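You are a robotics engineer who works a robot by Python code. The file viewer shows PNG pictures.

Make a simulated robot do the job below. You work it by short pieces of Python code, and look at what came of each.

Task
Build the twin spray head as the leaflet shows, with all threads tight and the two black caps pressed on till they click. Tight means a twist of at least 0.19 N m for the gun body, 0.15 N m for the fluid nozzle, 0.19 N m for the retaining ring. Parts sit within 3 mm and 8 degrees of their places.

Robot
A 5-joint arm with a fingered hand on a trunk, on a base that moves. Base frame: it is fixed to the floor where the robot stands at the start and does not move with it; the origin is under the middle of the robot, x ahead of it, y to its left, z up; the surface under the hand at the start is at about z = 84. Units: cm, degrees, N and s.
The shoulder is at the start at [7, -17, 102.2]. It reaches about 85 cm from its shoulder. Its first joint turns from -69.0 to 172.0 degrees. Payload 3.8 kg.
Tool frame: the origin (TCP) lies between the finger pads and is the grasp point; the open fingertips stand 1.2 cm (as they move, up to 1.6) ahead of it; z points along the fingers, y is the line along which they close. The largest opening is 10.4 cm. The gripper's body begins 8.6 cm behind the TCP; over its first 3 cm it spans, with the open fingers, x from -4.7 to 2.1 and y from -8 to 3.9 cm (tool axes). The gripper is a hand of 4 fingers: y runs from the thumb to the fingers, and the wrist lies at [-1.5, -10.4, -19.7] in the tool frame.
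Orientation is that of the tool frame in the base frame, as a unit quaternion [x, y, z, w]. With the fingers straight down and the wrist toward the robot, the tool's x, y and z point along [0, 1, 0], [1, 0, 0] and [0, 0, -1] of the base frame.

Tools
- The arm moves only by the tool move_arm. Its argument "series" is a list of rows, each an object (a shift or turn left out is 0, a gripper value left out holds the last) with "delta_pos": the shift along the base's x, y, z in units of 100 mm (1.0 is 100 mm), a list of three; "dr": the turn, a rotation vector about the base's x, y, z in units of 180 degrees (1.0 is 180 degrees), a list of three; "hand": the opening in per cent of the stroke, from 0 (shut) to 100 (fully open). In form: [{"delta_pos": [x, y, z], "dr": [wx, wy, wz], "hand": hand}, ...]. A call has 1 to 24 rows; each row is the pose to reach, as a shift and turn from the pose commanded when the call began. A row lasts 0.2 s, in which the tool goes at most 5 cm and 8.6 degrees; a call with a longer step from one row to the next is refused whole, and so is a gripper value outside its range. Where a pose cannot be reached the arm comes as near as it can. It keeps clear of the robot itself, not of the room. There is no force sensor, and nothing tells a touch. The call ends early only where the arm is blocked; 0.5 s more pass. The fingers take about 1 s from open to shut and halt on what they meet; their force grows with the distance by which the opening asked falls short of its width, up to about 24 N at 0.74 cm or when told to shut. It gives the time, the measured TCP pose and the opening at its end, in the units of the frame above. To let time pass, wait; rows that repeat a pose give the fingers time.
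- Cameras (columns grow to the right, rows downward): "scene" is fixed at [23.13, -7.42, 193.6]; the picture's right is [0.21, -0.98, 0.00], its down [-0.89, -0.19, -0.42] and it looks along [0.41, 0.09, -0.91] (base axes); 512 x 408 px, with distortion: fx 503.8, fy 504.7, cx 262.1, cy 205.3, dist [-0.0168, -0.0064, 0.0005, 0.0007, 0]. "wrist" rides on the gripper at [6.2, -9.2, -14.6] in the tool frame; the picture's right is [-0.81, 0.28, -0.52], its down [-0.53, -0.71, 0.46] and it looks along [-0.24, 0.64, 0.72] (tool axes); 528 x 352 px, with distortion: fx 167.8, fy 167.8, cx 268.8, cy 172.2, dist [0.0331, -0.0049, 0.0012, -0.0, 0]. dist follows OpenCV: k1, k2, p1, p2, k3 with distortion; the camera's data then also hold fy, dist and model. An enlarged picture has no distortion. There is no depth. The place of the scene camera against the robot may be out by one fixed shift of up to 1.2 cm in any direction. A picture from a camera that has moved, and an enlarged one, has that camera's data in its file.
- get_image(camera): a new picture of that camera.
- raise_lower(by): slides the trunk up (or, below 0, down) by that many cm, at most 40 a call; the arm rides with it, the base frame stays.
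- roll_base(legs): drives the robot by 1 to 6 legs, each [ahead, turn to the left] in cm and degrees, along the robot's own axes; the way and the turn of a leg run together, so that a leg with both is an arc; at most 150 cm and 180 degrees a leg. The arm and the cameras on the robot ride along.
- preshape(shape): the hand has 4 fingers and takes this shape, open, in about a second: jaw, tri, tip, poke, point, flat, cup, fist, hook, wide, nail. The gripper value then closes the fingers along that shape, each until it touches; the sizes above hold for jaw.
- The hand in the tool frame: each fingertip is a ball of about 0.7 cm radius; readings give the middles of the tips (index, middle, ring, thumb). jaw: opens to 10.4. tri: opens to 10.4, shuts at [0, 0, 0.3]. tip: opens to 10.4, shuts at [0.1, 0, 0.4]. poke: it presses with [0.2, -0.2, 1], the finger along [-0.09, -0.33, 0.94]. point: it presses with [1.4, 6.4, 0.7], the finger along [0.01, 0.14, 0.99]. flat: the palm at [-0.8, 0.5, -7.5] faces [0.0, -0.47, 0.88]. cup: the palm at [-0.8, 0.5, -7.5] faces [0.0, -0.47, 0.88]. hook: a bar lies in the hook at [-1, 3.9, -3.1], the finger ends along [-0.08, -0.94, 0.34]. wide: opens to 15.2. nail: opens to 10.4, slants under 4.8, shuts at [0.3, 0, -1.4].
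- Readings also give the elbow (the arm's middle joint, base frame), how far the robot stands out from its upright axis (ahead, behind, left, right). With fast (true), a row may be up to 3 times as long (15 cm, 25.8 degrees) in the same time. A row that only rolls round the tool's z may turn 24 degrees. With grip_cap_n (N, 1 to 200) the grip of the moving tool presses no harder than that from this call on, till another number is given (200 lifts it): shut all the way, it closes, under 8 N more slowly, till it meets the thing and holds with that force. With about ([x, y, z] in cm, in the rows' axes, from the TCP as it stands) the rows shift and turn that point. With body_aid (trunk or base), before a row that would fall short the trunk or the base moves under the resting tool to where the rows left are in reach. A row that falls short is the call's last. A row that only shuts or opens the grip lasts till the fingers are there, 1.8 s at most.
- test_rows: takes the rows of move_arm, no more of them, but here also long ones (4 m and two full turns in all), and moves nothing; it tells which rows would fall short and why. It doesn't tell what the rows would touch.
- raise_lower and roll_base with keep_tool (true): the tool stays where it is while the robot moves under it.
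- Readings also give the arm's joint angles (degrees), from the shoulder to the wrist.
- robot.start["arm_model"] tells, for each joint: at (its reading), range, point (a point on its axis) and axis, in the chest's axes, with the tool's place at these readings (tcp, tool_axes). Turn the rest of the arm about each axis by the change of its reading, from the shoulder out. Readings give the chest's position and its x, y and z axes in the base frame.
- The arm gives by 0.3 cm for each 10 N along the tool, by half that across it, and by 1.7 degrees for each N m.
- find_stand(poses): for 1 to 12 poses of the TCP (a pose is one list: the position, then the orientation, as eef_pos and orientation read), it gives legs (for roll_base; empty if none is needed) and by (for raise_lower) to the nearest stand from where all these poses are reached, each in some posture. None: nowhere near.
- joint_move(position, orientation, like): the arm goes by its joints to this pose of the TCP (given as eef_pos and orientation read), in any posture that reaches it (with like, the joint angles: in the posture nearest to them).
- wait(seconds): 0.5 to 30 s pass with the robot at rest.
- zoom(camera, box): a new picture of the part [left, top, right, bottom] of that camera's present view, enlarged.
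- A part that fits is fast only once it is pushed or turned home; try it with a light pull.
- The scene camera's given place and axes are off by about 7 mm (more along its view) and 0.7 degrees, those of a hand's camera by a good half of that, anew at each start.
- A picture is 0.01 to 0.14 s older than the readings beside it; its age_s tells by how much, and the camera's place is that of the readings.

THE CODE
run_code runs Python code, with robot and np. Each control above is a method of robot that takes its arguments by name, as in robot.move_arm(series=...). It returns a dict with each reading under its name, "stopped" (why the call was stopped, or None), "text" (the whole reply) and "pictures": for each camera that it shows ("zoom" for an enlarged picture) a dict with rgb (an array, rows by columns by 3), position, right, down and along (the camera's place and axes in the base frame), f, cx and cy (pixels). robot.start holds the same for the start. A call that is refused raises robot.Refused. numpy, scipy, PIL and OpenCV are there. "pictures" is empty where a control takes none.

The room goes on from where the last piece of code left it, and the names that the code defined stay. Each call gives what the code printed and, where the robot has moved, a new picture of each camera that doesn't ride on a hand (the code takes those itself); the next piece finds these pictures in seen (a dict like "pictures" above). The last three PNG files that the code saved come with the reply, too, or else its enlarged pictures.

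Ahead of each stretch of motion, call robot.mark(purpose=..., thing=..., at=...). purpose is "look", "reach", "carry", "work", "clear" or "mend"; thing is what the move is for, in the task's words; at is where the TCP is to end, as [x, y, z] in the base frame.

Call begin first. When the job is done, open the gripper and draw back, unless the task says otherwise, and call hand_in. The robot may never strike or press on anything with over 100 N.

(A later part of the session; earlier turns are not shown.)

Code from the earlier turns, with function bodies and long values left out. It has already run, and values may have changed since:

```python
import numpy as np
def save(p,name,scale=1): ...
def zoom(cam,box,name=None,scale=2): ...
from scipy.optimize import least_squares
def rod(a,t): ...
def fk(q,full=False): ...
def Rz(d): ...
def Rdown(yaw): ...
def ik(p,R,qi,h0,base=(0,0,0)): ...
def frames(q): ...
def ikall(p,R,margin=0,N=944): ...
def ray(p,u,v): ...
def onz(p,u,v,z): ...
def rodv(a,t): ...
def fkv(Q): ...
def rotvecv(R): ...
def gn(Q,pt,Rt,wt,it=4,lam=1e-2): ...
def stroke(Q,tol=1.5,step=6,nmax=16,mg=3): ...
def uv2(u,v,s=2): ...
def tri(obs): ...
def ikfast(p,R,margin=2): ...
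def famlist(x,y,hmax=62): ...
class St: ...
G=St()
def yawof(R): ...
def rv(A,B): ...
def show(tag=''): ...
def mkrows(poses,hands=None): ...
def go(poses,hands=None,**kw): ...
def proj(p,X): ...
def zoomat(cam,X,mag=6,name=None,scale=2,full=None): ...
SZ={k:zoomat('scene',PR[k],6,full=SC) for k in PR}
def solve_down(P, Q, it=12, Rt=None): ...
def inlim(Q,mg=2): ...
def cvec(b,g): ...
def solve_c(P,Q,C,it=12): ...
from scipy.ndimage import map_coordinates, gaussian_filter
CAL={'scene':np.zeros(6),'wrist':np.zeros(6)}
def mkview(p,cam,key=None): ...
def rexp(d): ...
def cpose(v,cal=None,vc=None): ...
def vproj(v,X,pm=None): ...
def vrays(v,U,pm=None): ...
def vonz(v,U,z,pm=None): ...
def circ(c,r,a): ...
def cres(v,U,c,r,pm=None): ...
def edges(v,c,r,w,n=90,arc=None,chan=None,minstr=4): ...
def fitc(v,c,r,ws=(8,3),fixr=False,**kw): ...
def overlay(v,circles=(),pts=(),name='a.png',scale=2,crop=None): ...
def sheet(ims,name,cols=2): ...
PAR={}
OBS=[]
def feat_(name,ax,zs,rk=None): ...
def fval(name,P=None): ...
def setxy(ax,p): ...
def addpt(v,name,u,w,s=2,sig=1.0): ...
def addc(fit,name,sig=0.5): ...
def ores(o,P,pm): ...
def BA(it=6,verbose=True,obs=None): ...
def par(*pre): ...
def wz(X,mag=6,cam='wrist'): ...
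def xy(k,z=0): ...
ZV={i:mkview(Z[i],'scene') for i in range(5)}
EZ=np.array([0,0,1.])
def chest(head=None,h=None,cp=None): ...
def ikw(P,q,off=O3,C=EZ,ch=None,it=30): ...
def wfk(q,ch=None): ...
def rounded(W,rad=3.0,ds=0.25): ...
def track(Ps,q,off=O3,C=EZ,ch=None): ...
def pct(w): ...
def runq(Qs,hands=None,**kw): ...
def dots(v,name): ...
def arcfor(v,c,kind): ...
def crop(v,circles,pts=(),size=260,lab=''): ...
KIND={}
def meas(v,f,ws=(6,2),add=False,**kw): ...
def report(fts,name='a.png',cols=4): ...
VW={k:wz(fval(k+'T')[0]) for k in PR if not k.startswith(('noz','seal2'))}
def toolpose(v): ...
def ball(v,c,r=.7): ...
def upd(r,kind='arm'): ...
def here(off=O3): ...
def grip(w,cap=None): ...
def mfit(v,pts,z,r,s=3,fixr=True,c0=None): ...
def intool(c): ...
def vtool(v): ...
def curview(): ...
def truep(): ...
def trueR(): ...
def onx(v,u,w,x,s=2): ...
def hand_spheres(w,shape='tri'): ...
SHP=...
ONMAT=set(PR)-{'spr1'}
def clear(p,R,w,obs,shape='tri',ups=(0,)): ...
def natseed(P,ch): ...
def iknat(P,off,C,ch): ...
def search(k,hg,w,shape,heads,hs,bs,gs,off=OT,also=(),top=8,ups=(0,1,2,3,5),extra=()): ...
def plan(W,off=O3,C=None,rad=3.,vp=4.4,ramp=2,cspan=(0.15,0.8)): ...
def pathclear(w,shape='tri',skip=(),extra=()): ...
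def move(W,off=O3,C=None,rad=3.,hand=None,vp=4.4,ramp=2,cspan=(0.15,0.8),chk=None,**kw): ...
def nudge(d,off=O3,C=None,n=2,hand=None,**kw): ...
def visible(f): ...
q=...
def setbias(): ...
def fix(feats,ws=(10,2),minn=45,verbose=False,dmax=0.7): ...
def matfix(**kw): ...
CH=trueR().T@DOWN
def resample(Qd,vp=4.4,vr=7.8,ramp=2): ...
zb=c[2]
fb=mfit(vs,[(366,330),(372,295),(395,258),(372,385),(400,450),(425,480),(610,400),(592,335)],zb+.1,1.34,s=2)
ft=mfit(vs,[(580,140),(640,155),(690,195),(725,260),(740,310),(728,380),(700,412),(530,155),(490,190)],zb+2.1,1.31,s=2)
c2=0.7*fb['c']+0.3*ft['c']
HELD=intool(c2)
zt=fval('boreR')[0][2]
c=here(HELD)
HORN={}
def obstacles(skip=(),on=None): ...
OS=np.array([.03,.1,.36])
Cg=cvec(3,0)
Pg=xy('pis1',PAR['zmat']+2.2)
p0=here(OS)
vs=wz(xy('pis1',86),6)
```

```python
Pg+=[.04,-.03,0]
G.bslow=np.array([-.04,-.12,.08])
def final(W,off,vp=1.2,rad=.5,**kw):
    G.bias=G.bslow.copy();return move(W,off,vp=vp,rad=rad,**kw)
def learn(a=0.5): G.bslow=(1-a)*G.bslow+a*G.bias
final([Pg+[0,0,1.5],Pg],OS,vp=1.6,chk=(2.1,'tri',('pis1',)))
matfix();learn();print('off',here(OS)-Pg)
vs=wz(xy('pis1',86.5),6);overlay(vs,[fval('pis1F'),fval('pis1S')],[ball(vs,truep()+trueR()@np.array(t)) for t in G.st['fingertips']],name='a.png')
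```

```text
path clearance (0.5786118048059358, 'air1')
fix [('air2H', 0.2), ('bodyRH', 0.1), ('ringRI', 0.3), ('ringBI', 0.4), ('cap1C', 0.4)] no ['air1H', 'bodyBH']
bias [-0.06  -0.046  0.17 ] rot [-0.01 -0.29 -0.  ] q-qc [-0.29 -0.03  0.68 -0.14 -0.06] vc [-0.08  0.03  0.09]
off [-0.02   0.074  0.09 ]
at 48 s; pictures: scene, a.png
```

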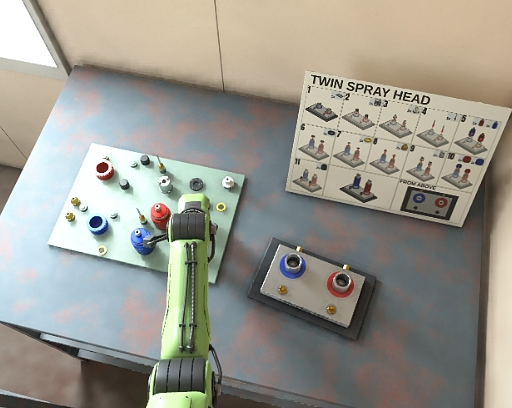

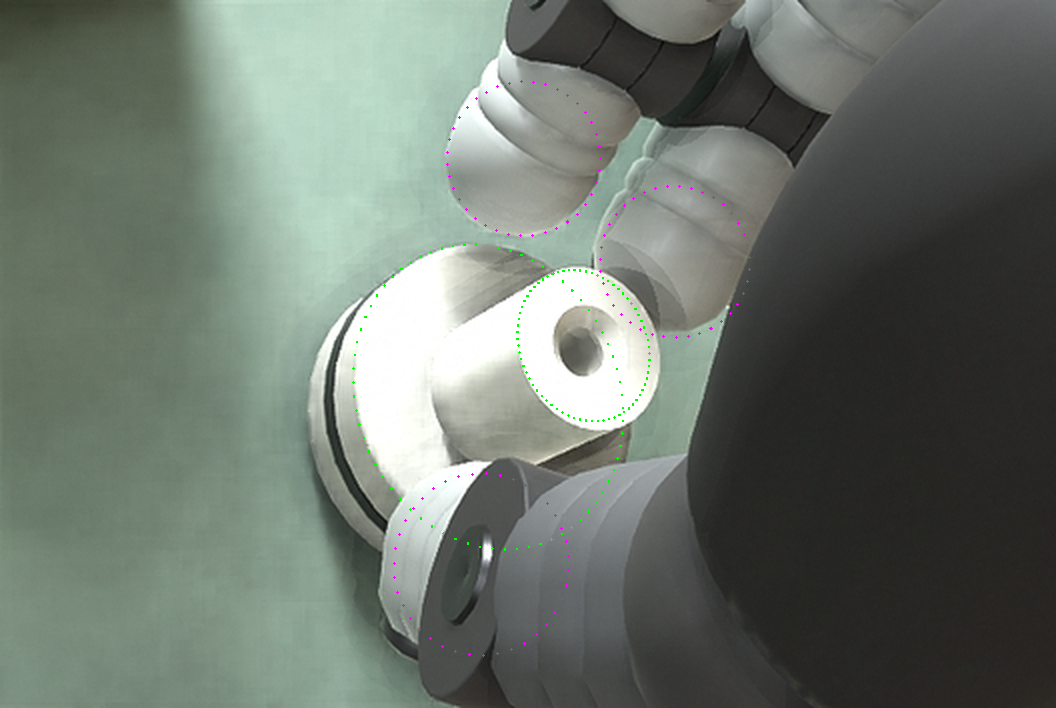

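```python
CAL['none']=np.zeros(6)
def pview(v,foot,Rp):
    if 'sm' not in v: v['sm']=np.stack([gaussian_filter(v['rgb'][...,i].astype(np.float32),0.7) for i in range(3)],-1)
    v2=dict(v);pos,M=cpose(v);v2['position']=Rp.T@(pos-foot);v2['M']=Rp.T@M;v2['cam']='none';v2['key']=None;return v2
def tiltR(a):
    a=np.array(a)/np.linalg.norm(a);k=np.cross(EZ,a);s=np.linalg.norm(k);return np.eye(3) if s<1e-9 else rod(k/s,np.arcsin(s))
def marc(v2,c,kind):
    if kind is None: return None
    d=c-v2['position'];a=np.degrees(np.arctan2(d[1],d[0]))
    if kind=='far': return (a-85,a+85)
    if kind=='near': return (a+95,a+265)
    return (a+kind[0],a+kind[1])
def calmodel(views,foot,model,ws=(4,2,1.5),freexy=True):
    # model: list of [h,r,kind,chan]; refine h,r and the axis on views where the part stands upright
    foot=np.array(foot,float);model=[list(m) for m in model];m0=np.array([m[:2] for m in model])
    for w in ws:
        E=[(v,i,edges(v,foot+[0,0,m[0]],m[1],w,60,marc(pview(v,foot,np.eye(3)),np.array([0,0,m[0]]),m[2]),m[3])) for v in views for i,m in enumerate(model)]
        E=[e for e in E if len(e[2])>5]
        def f(x): return np.concatenate([cres(v,e,foot+[x[0],x[1],x[2+2*i]],x[3+2*i]) for v,i,e in E]+[x[:2]/(0.05 if freexy else 1e-3),(x[2::2]-m0[:,0])/0.1,(x[3::2]-m0[:,1])/0.05])
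        x=least_squares(f,np.r_[0,0,np.array([m[:2] for m in model]).ravel()],loss='cauchy',f_scale=0.4).x
        foot[:2]+=x[:2]
        for i,m in enumerate(model): m[0],m[1]=round(x[2+2*i],3),round(x[3+2*i],3)
    return foot,model
def posefit(v,foot,axis,model,ws=(8,4,2,1.5),sig=(.2,.2,.06,3.),name='a.png',hpiv=None,lab=''):
    # 5-dof fit of an axisymmetric part; the prior holds the point at height hpiv
    foot=np.array(foot,float);R=tiltR(axis);hp=np.mean([m[0] for m in model]) if hpiv is None else hpiv;piv=foot+R@[0,0,hp]
    def pose(x):
        Rn=rexp([x[3],x[4],0])@R;return piv+x[:3]-Rn@[0,0,hp],Rn
    x=np.zeros(5);S=np.array([sig[0],sig[1],sig[2],sig[3],sig[3]])
    for w in ws:
        v2=pview(v,*pose(x))
        E=[edges(v2,np.array([0,0,m[0]]),m[1],w,60,marc(v2,np.array([0,0,m[0]]),m[2]),m[3]) for m in model]
        def f(x):
            v2=pview(v,*pose(x));return np.concatenate([cres(v2,e,np.array([0,0,m[0]]),m[1]) for e,m in zip(E,model) if len(e)>2])
        fs=max(0.4,w/5)
        x=least_squares(lambda x:np.r_[(lambda r:np.sign(r)*np.sqrt(np.log1p((r/fs)**2)))(f(x))*0.5,x/S],x,x_scale=[.1,.1,.1,3,3]).x
    ft,Rn=pose(x);v2=pview(v,ft,Rn);inl=[e[abs(cres(v2,e,np.array([0,0,m[0]]),m[1]))<0.8] if len(e)>2 else e[:0] for e,m in zip(E,model)]
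    print(lab,'moved',(ft-foot).round(3),'axis',Rn[:,2].round(3),'tilt %.1f'%np.degrees(np.arccos(Rn[2,2])),'inliers',[len(e) for e in inl])
    G.im=overlay(v2,[(np.array([0,0,m[0]]),m[1]) for m in model],[e for e in inl if len(e)],name)
    return ft,Rn[:,2]
vpre=vs
hov=[o['v'] for o in OBS if o['v']['key']==20]
Mp=[[2.81,.70,'far',None],[1.2,1.39,'far',None],[.72,1.39,'near',[-.33,-.33,-.33]],[.48,1.39,'near',[.33,.33,.33]],[.1,1.39,'near',[-.33,-.33,-.33]],[2.81,.35,None,[.33,.33,.33]]]
foot,Mp=calmodel([vpre,VW['pis1'],SZ['pis1']],np.r_[Pg[:2],PAR['zmat']],Mp);print(foot,Mp)
posefit(vpre,foot,EZ,Mp,name='a.png')
grip(0,8);matfix()
vs=wz(xy('pis1',86.5),6);ft,ax=posefit(vs,foot,EZ,Mp,name='b.png')
```

```text
[64.21  17.625 84.742] [[np.float64(2.865), np.float64(0.701), 'far', None], [np.float64(1.277), np.float64(1.404), 'far', None], [np.float64(0.761), np.float64(1.404), 'near', [-0.33, -0.33, -0.33]], [np.float64(0.602), np.float64(1.428), 'near', [0.33, 0.33, 0.33]], [np.float64(0.208), np.float64(1.412), 'near', [-0.33, -0.33, -0.33]], [np.float64(2.865), np.float64(0.359), None, [0.33, 0.33, 0.33]]]
 moved [ 0.002 -0.001 -0.007] axis [0.002 0.    1.   ] tilt 0.1 inliers [60, 26, 38, 38, 37, 27]
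opening 0.54 [[0.89, 0.96, 0.35], [-0.89, 1.05, 0.43], [-2.46, -0.76, -5.59], [-0.05, -1.09, 0.34]]
fix [('air2H', 0.1), ('bodyRH', 0.1), ('bodyBH', 0.1), ('ringRI', 0.2), ('ringBI', 0.3), ('cap1C', 0.4)] no ['air1H']
bias [-0.055 -0.043  0.18 ] rot [-0.01 -0.3  -0.02] q-qc [-0.29 -0.03  0.68 -0.14 -0.06] vc [-0.07  0.03  0.09]
 moved [0.084 0.061 0.009] axis [ 0.01  -0.007  1.   ] tilt 0.7 inliers [52, 9, 43, 41, 44, 26]
at 49 s; pictures: scene, a.png, b.png
```

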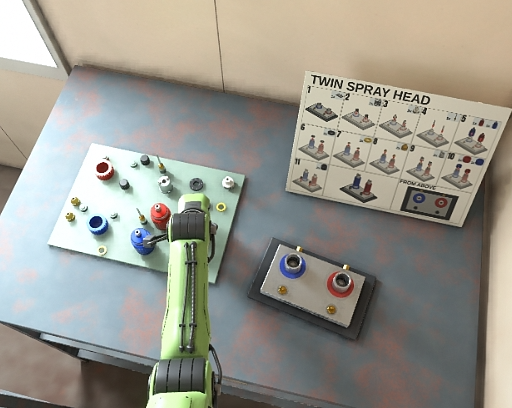

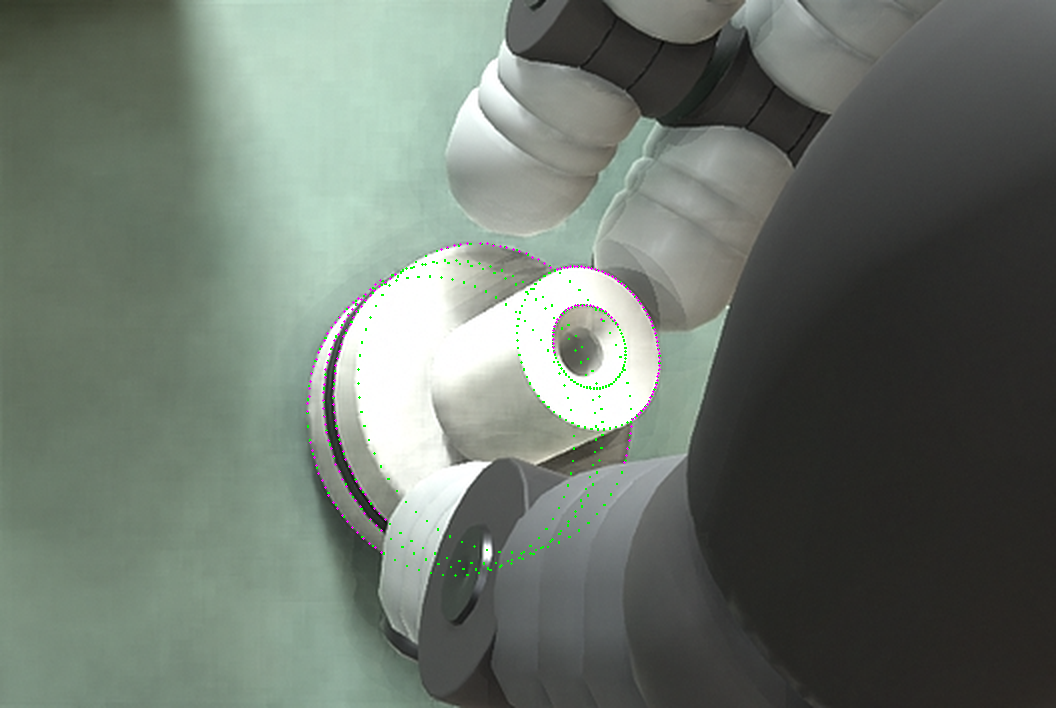

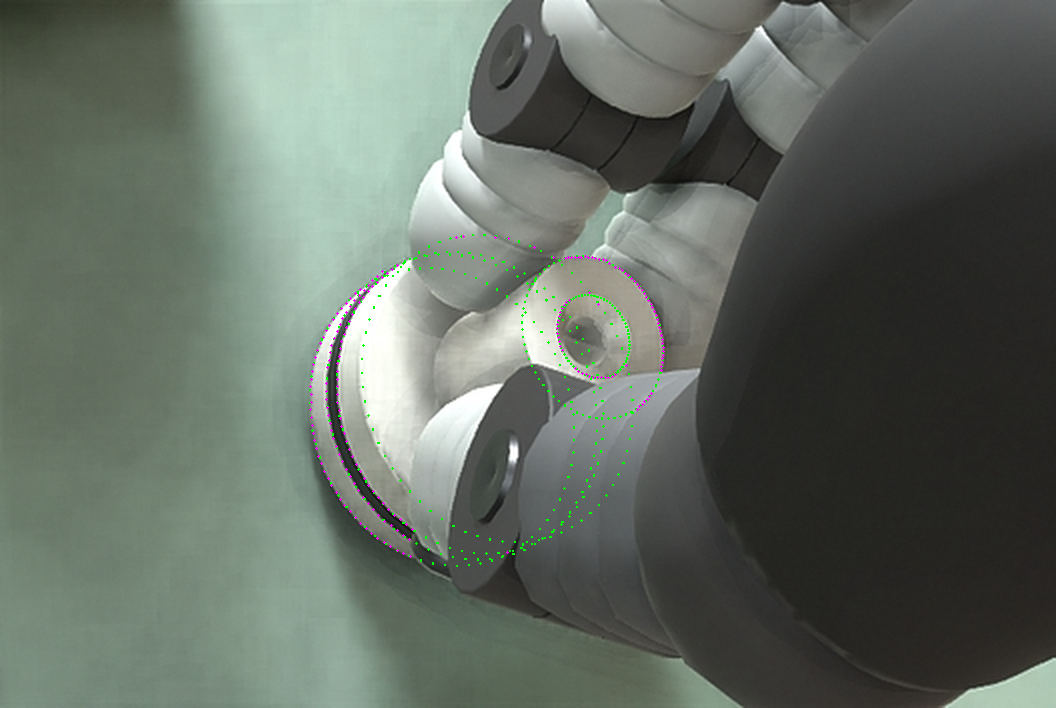

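```python
def sethold(ft,ax):
    global HELD,CH
    HELD=intool(ft);CH=-trueR().T@ax;print('HELD',HELD,'CH',CH)
def heldnow():
    return truep()+trueR()@HELD,-trueR()@CH
def refit(model,name='a.png',mag=6,**kw):
    ft,ax=heldnow();hp=np.mean([m[0] for m in model]);v=wz(ft+ax*hp,mag);G.v=v
    ft,ax=posefit(v,ft,ax,model,name=name,**kw);sethold(ft,ax);return ft,ax
def Ccmd():
    # tool axis to command so that the held part's true axis is vertical
    return G.cmd[1].T@trueR()@CH
sethold(ft,ax);ONMAT.discard('pis1');par('z')
robot.mark(purpose='carry',thing='first piston',at=list(xy('B',93)))
p0=here(HELD);zt=fval('boreB')[0][2]
move([p0+[0,0,8.5],xy('B',zt+3.5),xy('B',zt+0.8)],HELD,CH,rad=[4,2.5],chk=(1.,'tri'));show()
fix(['discB','discR','boreR','seal1O'],minn=40)
ft,ax=refit(Mp);print('foot-rim',ft-fval('boreB')[0])
t=meas(G.v,'boreB',ws=(3,2));print(t['d'],t['n'],t['dr'])
```

```text
HELD [-0.041  0.257  2.639] CH [0.011 0.039 0.999]
zblack=85.094(0.19) zmat=84.712(0.17) zplate=87.399(0.14) ztable=83.000(0.00)
path clearance (0.7552062112019846, 'air1')
 t=51.6 p=[59.39 -5.7  94.02] yaw=-24.1 z=[-0.043  0.008 -0.999] open=0.46 q=[  9.1  21.6  91.7 -73.7  38.8] chest=[  1.155  16.655 142.353] head=13.21 | meas-fk [-0.075 -0.063 -0.012] [ 0.01 -0.08 -0.01] | meas-cmd [-0.166  0.041  0.076] [ 0.1   0.15 -0.16]
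fix [('discB', 0.3), ('discR', 0.3), ('boreR', 0.2), ('seal1O', 0.1)] no []
bias [-0.125  0.071  0.141] rot [ 0.08  0.16 -0.2 ] q-qc [ 0.06 -0.1   0.25 -0.56  0.06] vc [ 0.1   0.05 -0.  ]
 moved [0.001 0.047 0.027] axis [ 0.056 -0.033  0.998] tilt 3.7 inliers [46, 7, 43, 44, 51, 21]
HELD [0.002 0.237 2.612] CH [ 0.018 -0.022  1.   ]
foot-rim [-0.059  0.142  0.761]
[ 0.007 -0.009] 46 0.00545422322987732
at 52 s; pictures: scene, a.png
```

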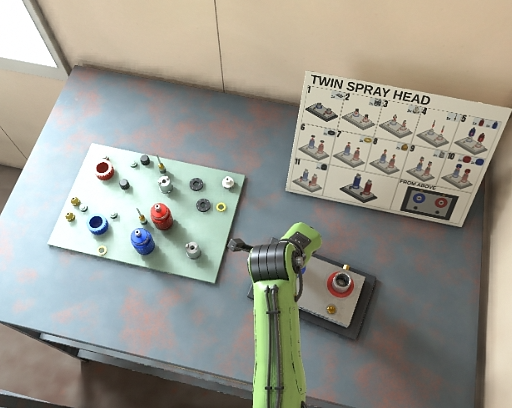

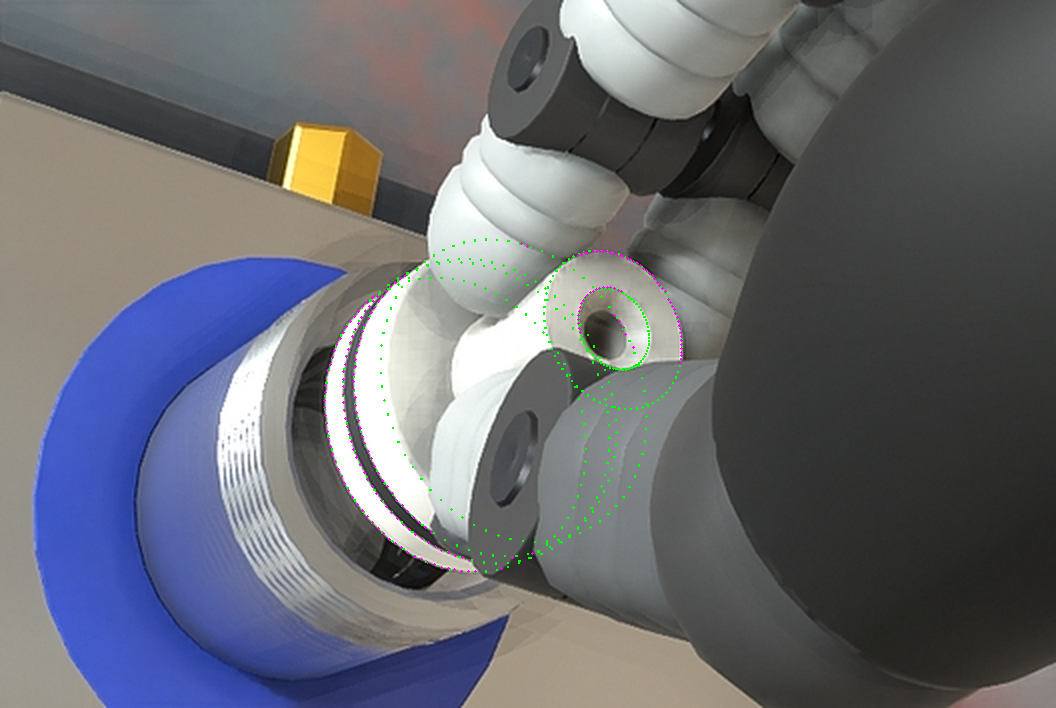

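```python
zt=fval('boreB')[0][2]
final([xy('B',zt+0.45),xy('B',zt+0.12)],HELD,C=Ccmd(),vp=0.6,rad=.2,cspan=(0,.7))
fix(['discB','discR','boreR','seal1O'],minn=40);learn()
ft,ax=refit(Mp);print('foot-rim',ft-fval('boreB')[0])
```

```text
fix [('discB', 0.3), ('discR', 0.3), ('boreR', 0.2), ('seal1O', 0.1)] no []
bias [-0.126 -0.077  0.082] rot [-0.06  0.1  -0.24] q-qc [-0.01  0.09  0.22 -0.31  0.14] vc [ 0.04 -0.06  0.02]
 moved [ 0.003  0.003 -0.006] axis [0.    0.004 1.   ] tilt 0.3 inliers [45, 7, 43, 45, 51, 23]
HELD [0.006 0.239 2.618] CH [ 0.015 -0.023  1.   ]
foot-rim [-0.079 -0.002  0.074]
at 53 s; pictures: scene, a.png
```

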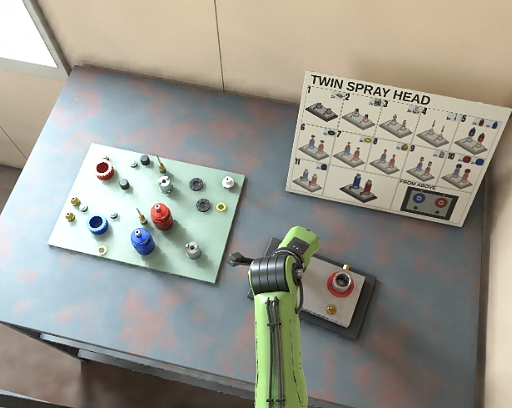

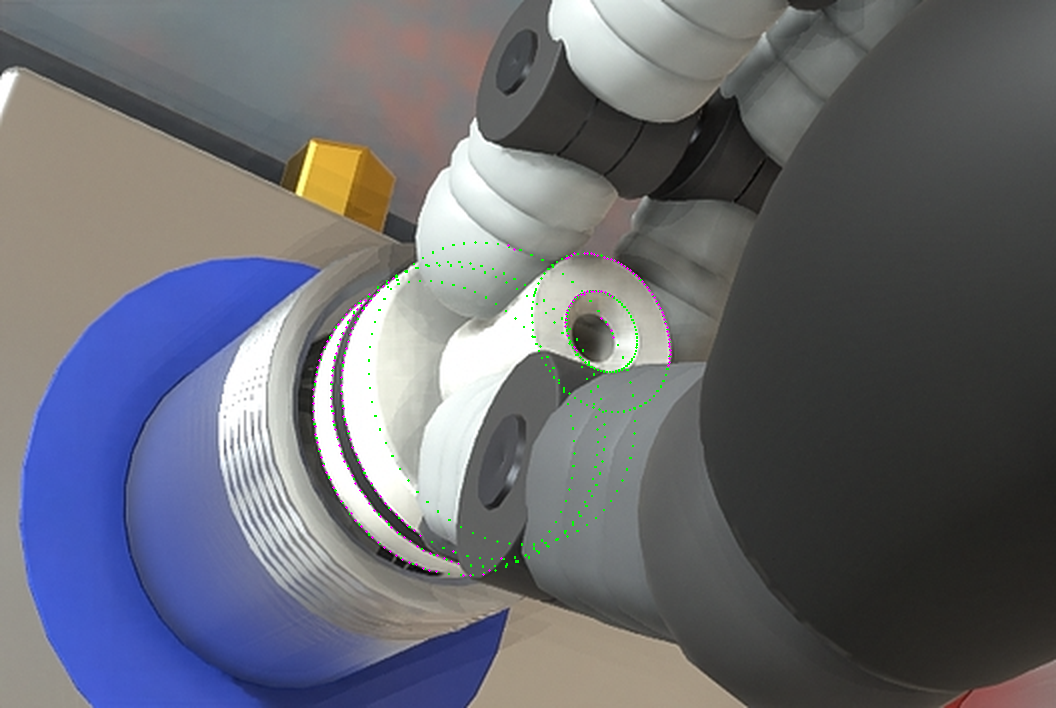

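```python
zt=fval('boreB')[0][2]
move([xy('B',zt-0.05),xy('B',zt-1.1)],HELD,vp=0.6,rad=.1)
fix(['discB','discR','boreR','seal1O'],minn=40);learn()
ft,ax=refit(Mp,sig=(.15,.15,.1,3));print('foot-rim',ft-fval('boreB')[0],G.st['fingertips'])
```

```text
fix [('discB', 0.3), ('discR', 0.3), ('boreR', 0.3), ('seal1O', 0.2)] no []
bias [-0.09  -0.044  0.11 ] rot [-0.03  0.17 -0.15] q-qc [-0.06  0.03  0.18 -0.31  0.05] vc [-0.04  0.13 -0.07]
 moved [-0.05  -0.003 -0.037] axis [-0.014 -0.007  1.   ] tilt 0.9 inliers [44, 6, 2, 12, 21, 22]
HELD [-0.012  0.191  2.654] CH [ 0.031 -0.012  0.999]
foot-rim [-0.009  0.033 -1.124] [[0.78, 0.9, 0.4], [-0.89, 1.02, 0.41], [-2.5, -0.35, -6.5], [0.03, -0.94, 0.26]]
at 54 s; pictures: scene, a.png
```

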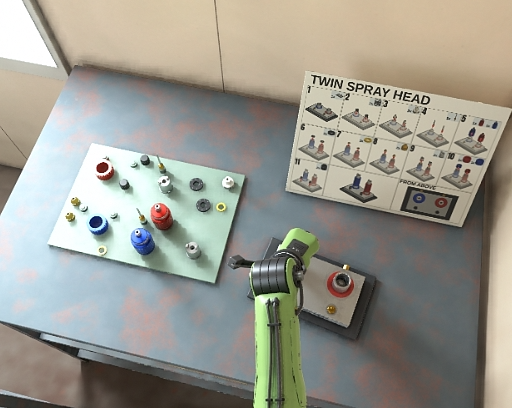

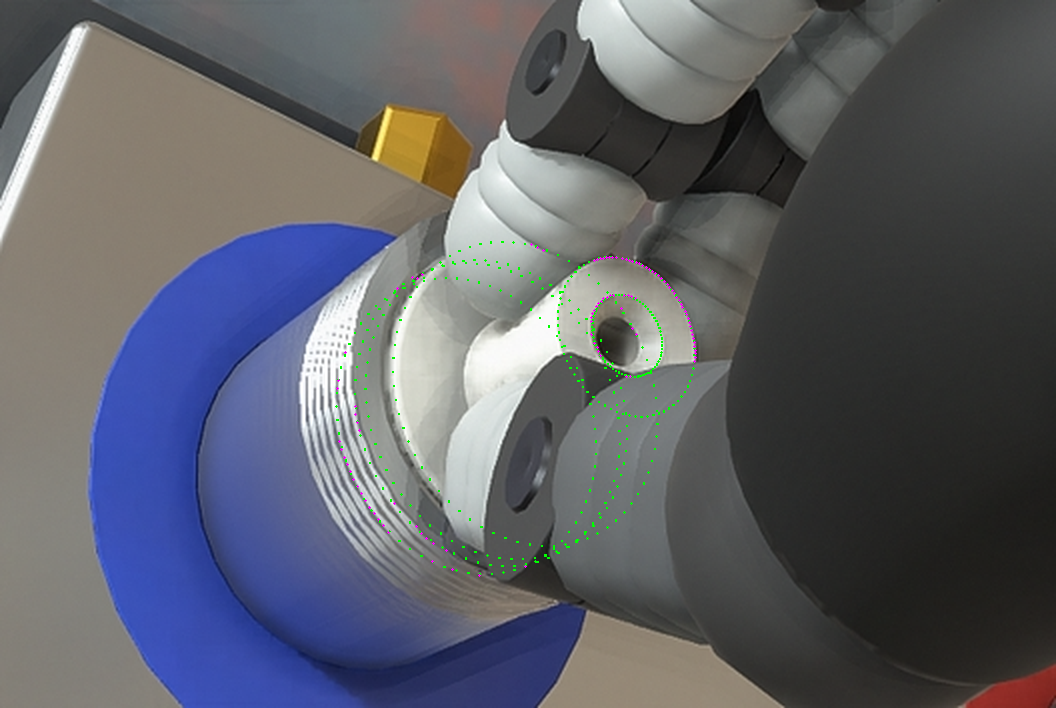

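```python
robot.mark(purpose='clear',thing='first piston',at=list(G.p+[0,0,4]))
grip(pct(2.4));fix(['discB','discR','boreR','seal1O'],minn=40)
vs=wz(xy('B',91.5),6);Mtop=[Mp[0],Mp[5],[Mp[1][0],Mp[1][1],'far',None]]
ft,ax=posefit(vs,xy('B',fval('boreB')[0][2]-1.1),EZ,Mtop,sig=(.03,.03,.3,1.));print('seat',ft-fval('boreB')[0],'stem top over plate',ft[2]+Mp[0][0]-PAR['zplate'])
search('pis2',2.2,2.2,'tri',[G.head],[127,129,131,133],(0,),(0,),also=[xy('R',93),xy('R',97)],top=8);
```

```text
opening 2.35 [[0.83, 1.88, 0.43], [-0.93, 1.88, 0.45], [-2.5, -0.74, -5.6], [0.05, -2.03, 0.32]]
fix [('discB', 0.3), ('discR', 0.3), ('boreR', 0.3), ('seal1O', 0.1)] no []
bias [-0.104 -0.071  0.118] rot [-0.06  0.17 -0.16] q-qc [-0.06  0.03  0.28 -0.31  0.05] vc [-0.06  0.12 -0.06]
 moved [-0.028  0.008 -0.094] axis [ 0.003 -0.002  1.   ] tilt 0.2 inliers [60, 28, 35]
seat [-0.028  0.008 -1.194] stem top over plate 4.955445129409682
3.01 seal1 13.2 127 0 0 6 [True, False] [ 49.   4.  47. -59.   5.]
3.01 seal1 13.2 129 0 0 6 [True, False] [ 49.   4.  42. -55.   5.]
3.02 seal1 13.2 131 0 0 6 [True, True] [ 50.   4.  37. -50.   5.]
3.02 seal1 13.2 133 0 0 6 [True, True] [ 52.   4.  29. -44.   4.]
at 56 s; pictures: scene, a.png
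```

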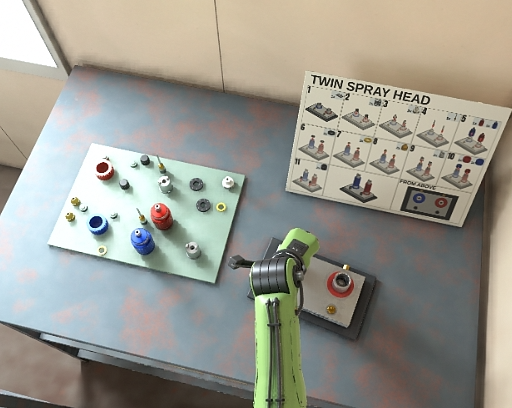

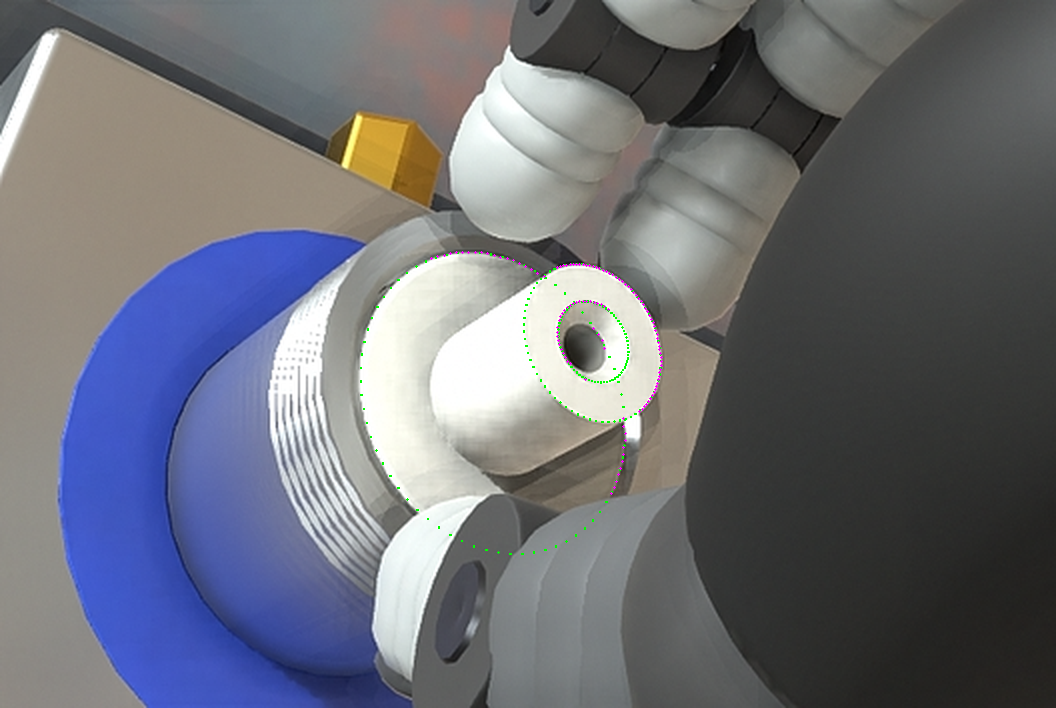

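```python
def trunk(by,**kw):
    h0=G.cp[2];hs=list(G.hs)
    r=upd(robot.raise_lower(by=float(by),**kw),'trunk')
    if not r.get('stopped'):
        G.hs=[h0+by]*3+G.hs;G.cp[2]=np.mean(G.hs)
    G.cmd=wfk(G.qc)
    print('trunk',h0,'->',r['chest position'][2],'t',r['time_s'])
PAR['hstem']=4.955;feat_('stemB','B',['zplate','hstem'],'rpisS');feat_('stemR','R',['zplate','hstem'],'rpisS');KIND['stemB']=KIND['stemR']='far';PAR['rpisS']=.70
OS=np.array([0,.2,.36]);Pg=xy('pis2',PAR['zmat']+2.25)+[.04,.03,0];dh=132-G.cp[2]
robot.mark(purpose='reach',thing='second piston',at=list(Pg))
p0=here(OS)
move([p0+[0,0,4.5],Pg+[0,0,3-dh]],OS,EZ,rad=[3.5],chk=(2.4,'tri'));show()
trunk(dh);show();matfix()
vs=wz(xy('pis2',86),6);foot,ax=posefit(vs,np.r_[Pg[:2],PAR['zmat']],EZ,Mp,sig=(.2,.2,.02,.2))
```

```text
path clearance (9, '')
 t=58.2 p=[ 77.55  12.91 100.57] yaw=6.2 z=[-0.001  0.001 -1.   ] open=2.35 q=[ 49.7   4.3  41.3 -54.3   4.7] chest=[  1.148  16.635 142.351] head=13.21 | meas-fk [-0.042 -0.071  0.024] [ 0.06 -0.05  0.01] | meas-cmd [ 0.051 -0.082 -0.012] [ 0.08  0.09 -0.06]
trunk 142.35076923076926 -> 131.97 t 60.0
 t=60.0 p=[77.51 12.92 90.28] yaw=6.2 z=[ 0.001  0.001 -1.   ] open=2.35 q=[ 49.8   4.3  41.2 -54.2   4.7] chest=[  1.143  16.634 131.992] head=13.21 | meas-fk [-0.144 -0.074  0.026] [ 0.04 -0.11  0.01] | meas-cmd [ 0.019 -0.067  0.057] [ 0.09 -0.08 -0.06]
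fix [('disc1D', 0.1), ('disc2D', 0.1), ('seal1O', 0.2), ('air2H', 0.1)] no []
bias [ 0.14  -0.027  0.14 ] rot [ 0.02  0.09 -0.16] q-qc [ 0.55  0.01 -1.01  0.44  0.04] vc [ 0.    0.07 -0.01]
 moved [-0.068 -0.07  -0.004] axis [0.    0.001 1.   ] tilt 0.1 inliers [45, 20, 60, 56, 55, 30]
at 60 s; pictures: scene, a.png
```

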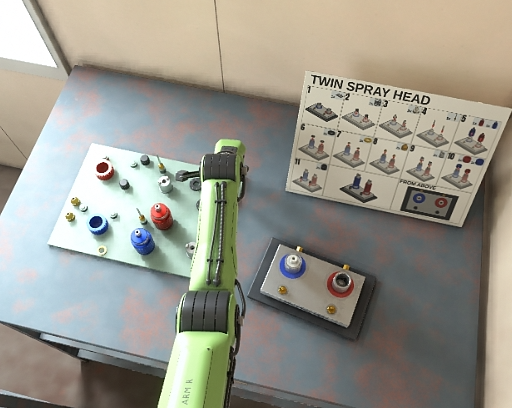

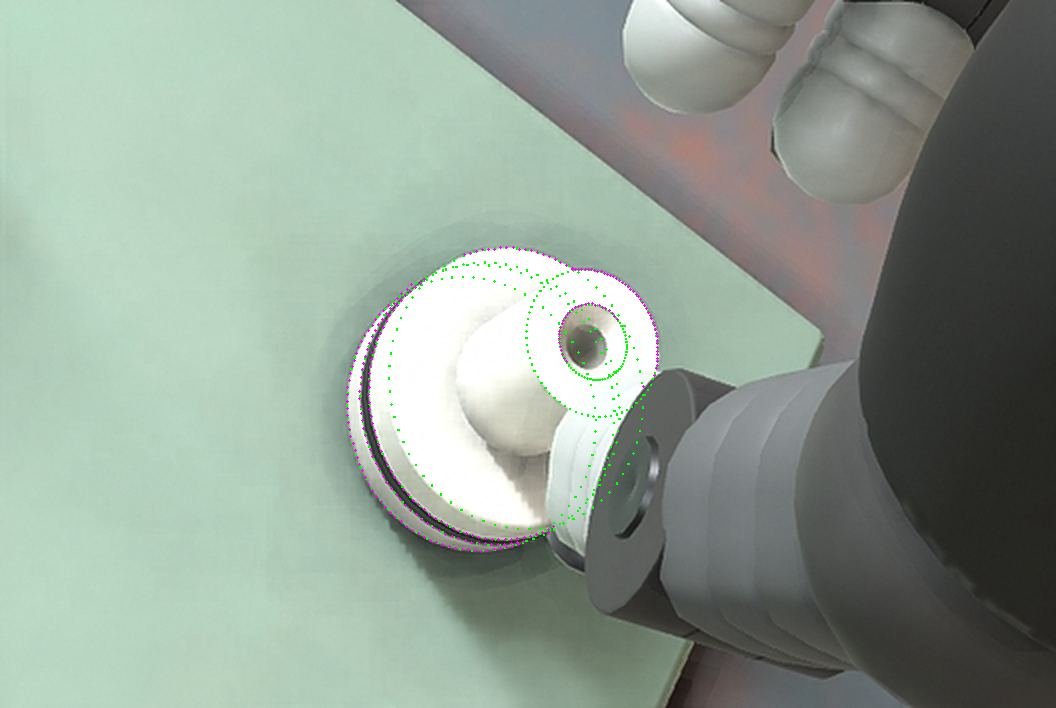

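```python
Pg=foot+[0,0,2.25];G.bias=0.5*(G.bias+G.bslow)
move([Pg+[0,0,1.5],Pg],OS,vp=1.6,rad=.5,chk=(2.3,'tri',('pis2',)))
matfix();learn()
vs=wz(xy('pis2',86.5),6);foot,ax=posefit(vs,foot,EZ,Mp,sig=(.2,.2,.02,.2),name=None);d=foot+[0,0,2.25]-here(OS);print('to go',d)
if np.linalg.norm(d)>0.2: nudge(d,OS)
grip(0,8);matfix()
vs=wz(xy('pis2',86.5),6);ft,ax=posefit(vs,foot,EZ,Mp);sethold(ft,ax)
```

```text
path clearance (2.801393070755088, 'seal1')
fix [('disc1D', 0.1), ('disc2D', 0.2), ('seal1O', 0.2), ('air2H', 0.2)] no []
bias [0.14  0.003 0.062] rot [ 0.06  0.07 -0.28] q-qc [ 0.78 -0.01 -1.52  0.7   0.2 ] vc [-0.04 -0.01  0.04]
 moved [ 0.001 -0.003 -0.001] axis [0.001 0.001 1.   ] tilt 0.1 inliers [60, 21, 39, 39, 40, 26]
to go [-0.114 -0.05   0.061]
opening 0.57 [[0.87, 1.1, 0.4], [-0.95, 1.05, 0.38], [-2.52, -0.69, -5.68], [0.0, -0.96, 0.29]]
fix [('disc1D', 0.1), ('disc2D', 0.1), ('seal1O', 0.2), ('air2H', 0.2)] no []
bias [ 0.16  -0.042  0.05 ] rot [ 0.06  0.05 -0.3 ] q-qc [ 0.68  0.09 -1.42  0.7   0.2 ] vc [-0.02 -0.02  0.03]
 moved [0.109 0.025 0.007] axis [0.023 0.009 1.   ] tilt 1.4 inliers [51, 5, 44, 42, 49, 25]
HELD [0.021 0.179 2.531] CH [-0.008 -0.023  1.   ]
at 63 s; pictures: scene, a.png
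```

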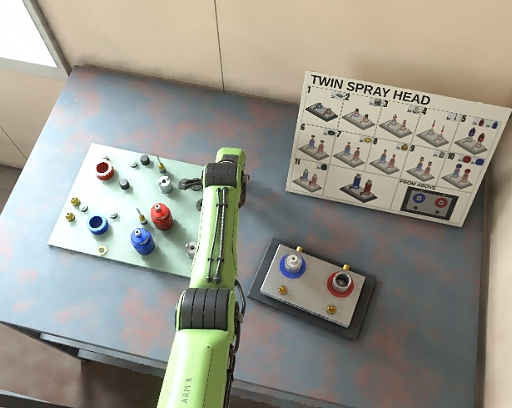

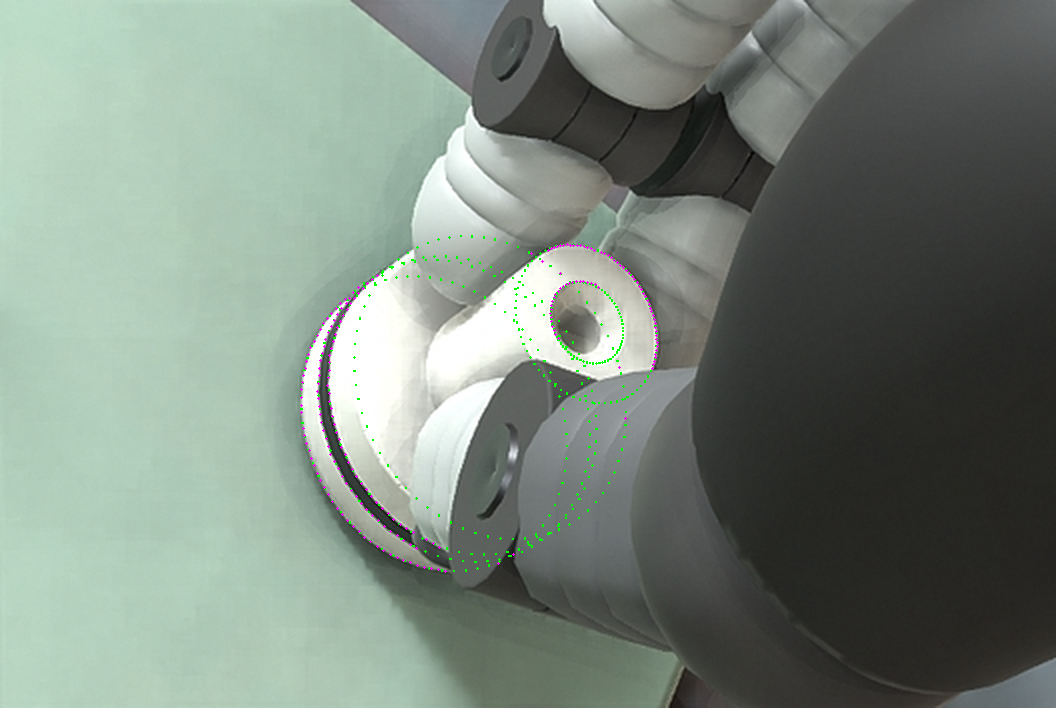

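```python
ONMAT.discard('pis2');zt=fval('boreR')[0][2]
for h in(132,136,140):
    ch=chest(None,h);print(h,[ (dz,None if (q:=iknat(xy('R',zt+dz),HELD,CH,ch)) is None else round(yawof(wfk(q,ch)[1]))) for dz in(-1.2,0,1,3,5,7)])
vn2=wz(xy('ndl2',88),5)
ims=[overlay(v,[(xy(k,PAR['zmat']+h),r) for h,r in((0,.85),(1.5,.85),(1.8,.62),(3.,.62),(7.9,.1))],name=None) for v,k in((vn2,'ndl2'),(SZ['ndl1'],'ndl1'))]
ims[0].save('a.png');ims[1].save('b.png')
```

```text
132 [(-1.2, -57), (0, -59), (1, -60), (3, -62), (5, -65), (7, None)]
136 [(-1.2, -51), (0, -53), (1, -55), (3, -58), (5, -60), (7, -62)]
140 [(-1.2, -45), (0, -47), (1, -49), (3, -52), (5, -55), (7, -58)]
at 63 s; pictures: a.png, b.png
```

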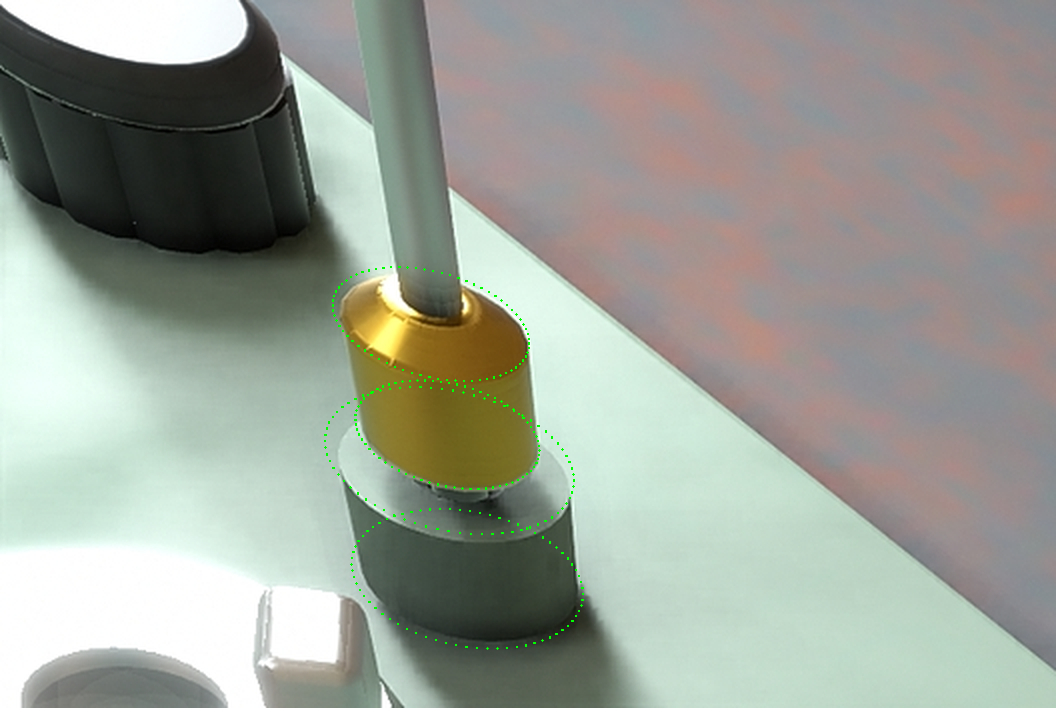

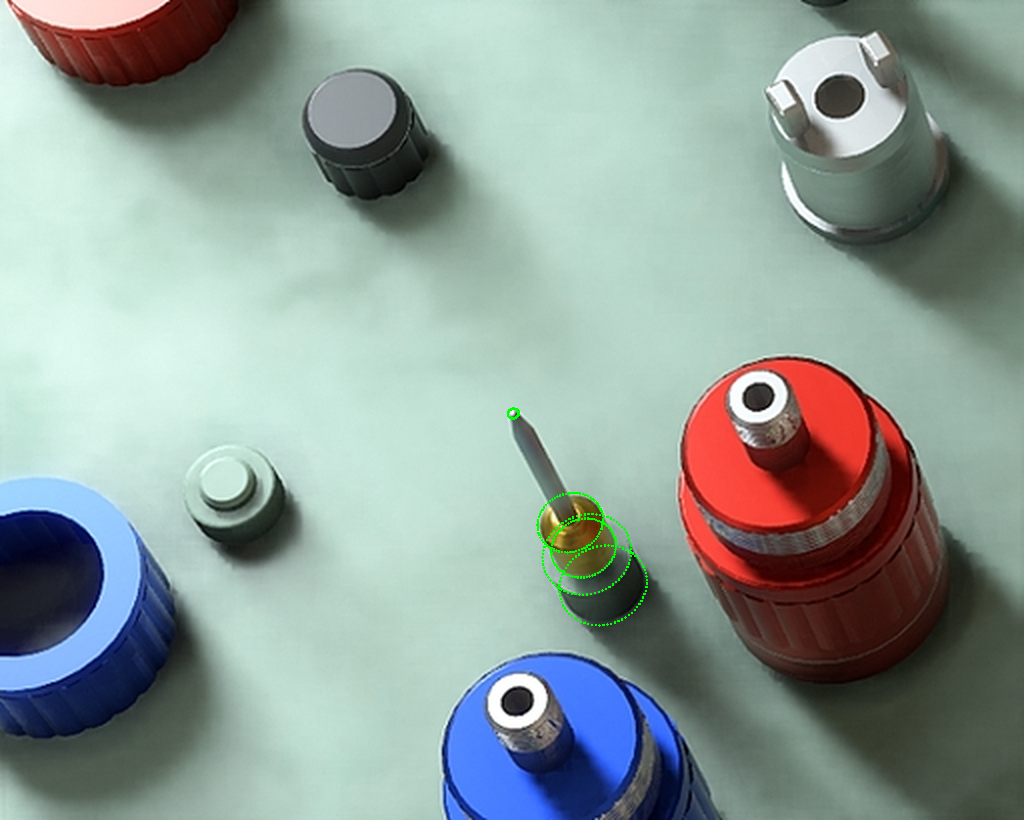

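```python
SHP['ndl']=[(.8,1.4),(.6,3.2),(.2,7.9)]
robot.mark(purpose='carry',thing='second piston',at=list(xy('R',93)))
p0=here(HELD);zt=fval('boreR')[0][2];G.bias=G.bslow.copy()
move([p0+[-2,0,9.5],xy('R',zt+3.6),xy('R',zt+0.8)],HELD,CH,rad=[4,2.5],chk=(1.,'tri'));show()
PLF=['discB','discR','stemB']
fix(PLF,minn=40)
ft,ax=refit(Mp);print('foot-rim',ft-fval('boreR')[0])
t=meas(G.v,'boreR',ws=(3,2));print(t['d'],t['n'],t['dr'])
```

```text
path clearance (3.273545432690601, 'seal1')
 t=66.1 p=[ 57.54 -16.37  93.93] yaw=-59.7 z=[ 0.018 -0.014 -1.   ] open=0.36 q=[  11.    36.1  101.9 -100.    70.2] chest=[  1.133  16.63  131.978] head=13.21 | meas-fk [0.09  0.123 0.05 ] [-0.02 -0.05  0.09] | meas-cmd [0.201 0.15  0.002] [0.11 0.   0.03]
fix [('discB', 0.5), ('discR', 0.3), ('stemB', 0.2)] no []
bias [ 0.128 -0.047  0.02 ] rot [ 0.22  0.07 -0.13] q-qc [ 0.25 -0.13 -0.35  0.08 -0.09] vc [-0.04  0.02  0.14]
 moved [-0.01   0.101 -0.016] axis [ 0.002 -0.027  1.   ] tilt 1.6 inliers [51, 4, 41, 46, 50, 23]
HELD [0.062 0.086 2.545] CH [ 0.003 -0.044  0.999]
foot-rim [0.09  0.114 0.727]
[-0.003  0.035] 39 -0.02321809748793191
at 66 s; pictures: scene, a.png
```

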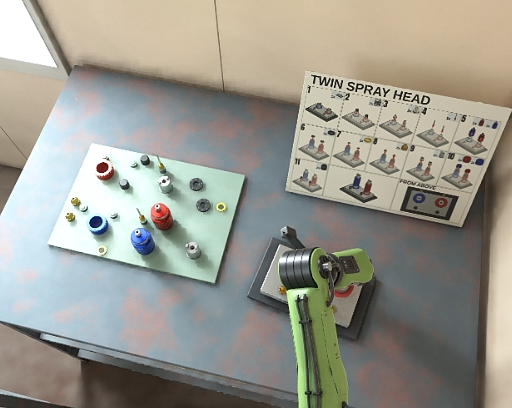

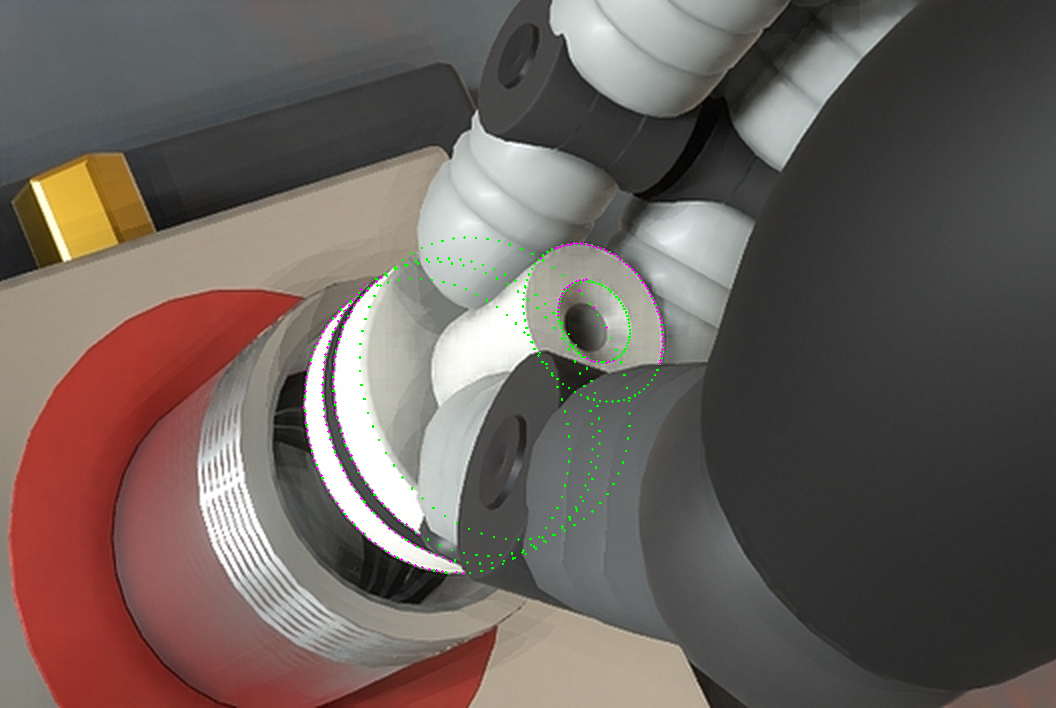

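```python
zt=fval('boreR')[0][2]
G.bias=0.6*G.bias+0.4*G.bslow
move([xy('R',zt+0.45),xy('R',zt+0.12)],HELD,C=Ccmd(),vp=0.6,rad=.2,cspan=(0,.7))
fix(PLF,minn=40);learn()
ft,ax=refit(Mp);e=ft-fval('boreR')[0];print('foot-rim',e)
if np.linalg.norm(e[:2])<0.13:
    zt=fval('boreR')[0][2]
    move([xy('R',zt-0.05),xy('R',zt-1.13)],HELD,vp=0.6,rad=.1)
    fix(PLF,minn=40);learn()
    ft,ax=refit(Mtop,sig=(.1,.1,.1,2),name='b.png');print('foot-rim',ft-fval('boreR')[0])
```

```text
fix [('discB', 0.4), ('discR', 0.3), ('stemB', 0.3)] no []
bias [ 0.11  -0.054  0.007] rot [ 0.22  0.1  -0.29] q-qc [ 0.3  -0.12 -0.41 -0.08 -0.01] vc [-0.08 -0.09  0.11]
 moved [ 0.034 -0.043 -0.014] axis [ 0.001 -0.008  1.   ] tilt 0.5 inliers [52, 2, 44, 46, 50, 22]
HELD [0.066 0.141 2.562] CH [ 0.007 -0.051  0.999]
foot-rim [ 0.025 -0.05   0.066]
fix [('discB', 0.4), ('discR', 0.3), ('stemB', 0.2)] no []
bias [ 0.159 -0.095  0.02 ] rot [0.05 0.08 0.  ] q-qc [ 0.35 -0.09 -0.53  0.19 -0.34] vc [0.08 0.02 0.05]
 moved [ 0.023  0.012 -0.009] axis [-0.01   0.005  1.   ] tilt 0.6 inliers [51, 28, 5]
HELD [0.092 0.145 2.571] CH [ 0.01  -0.036  0.999]
foot-rim [ 0.083 -0.05  -1.137]
at 68 s; pictures: scene, a.png, b.png
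```

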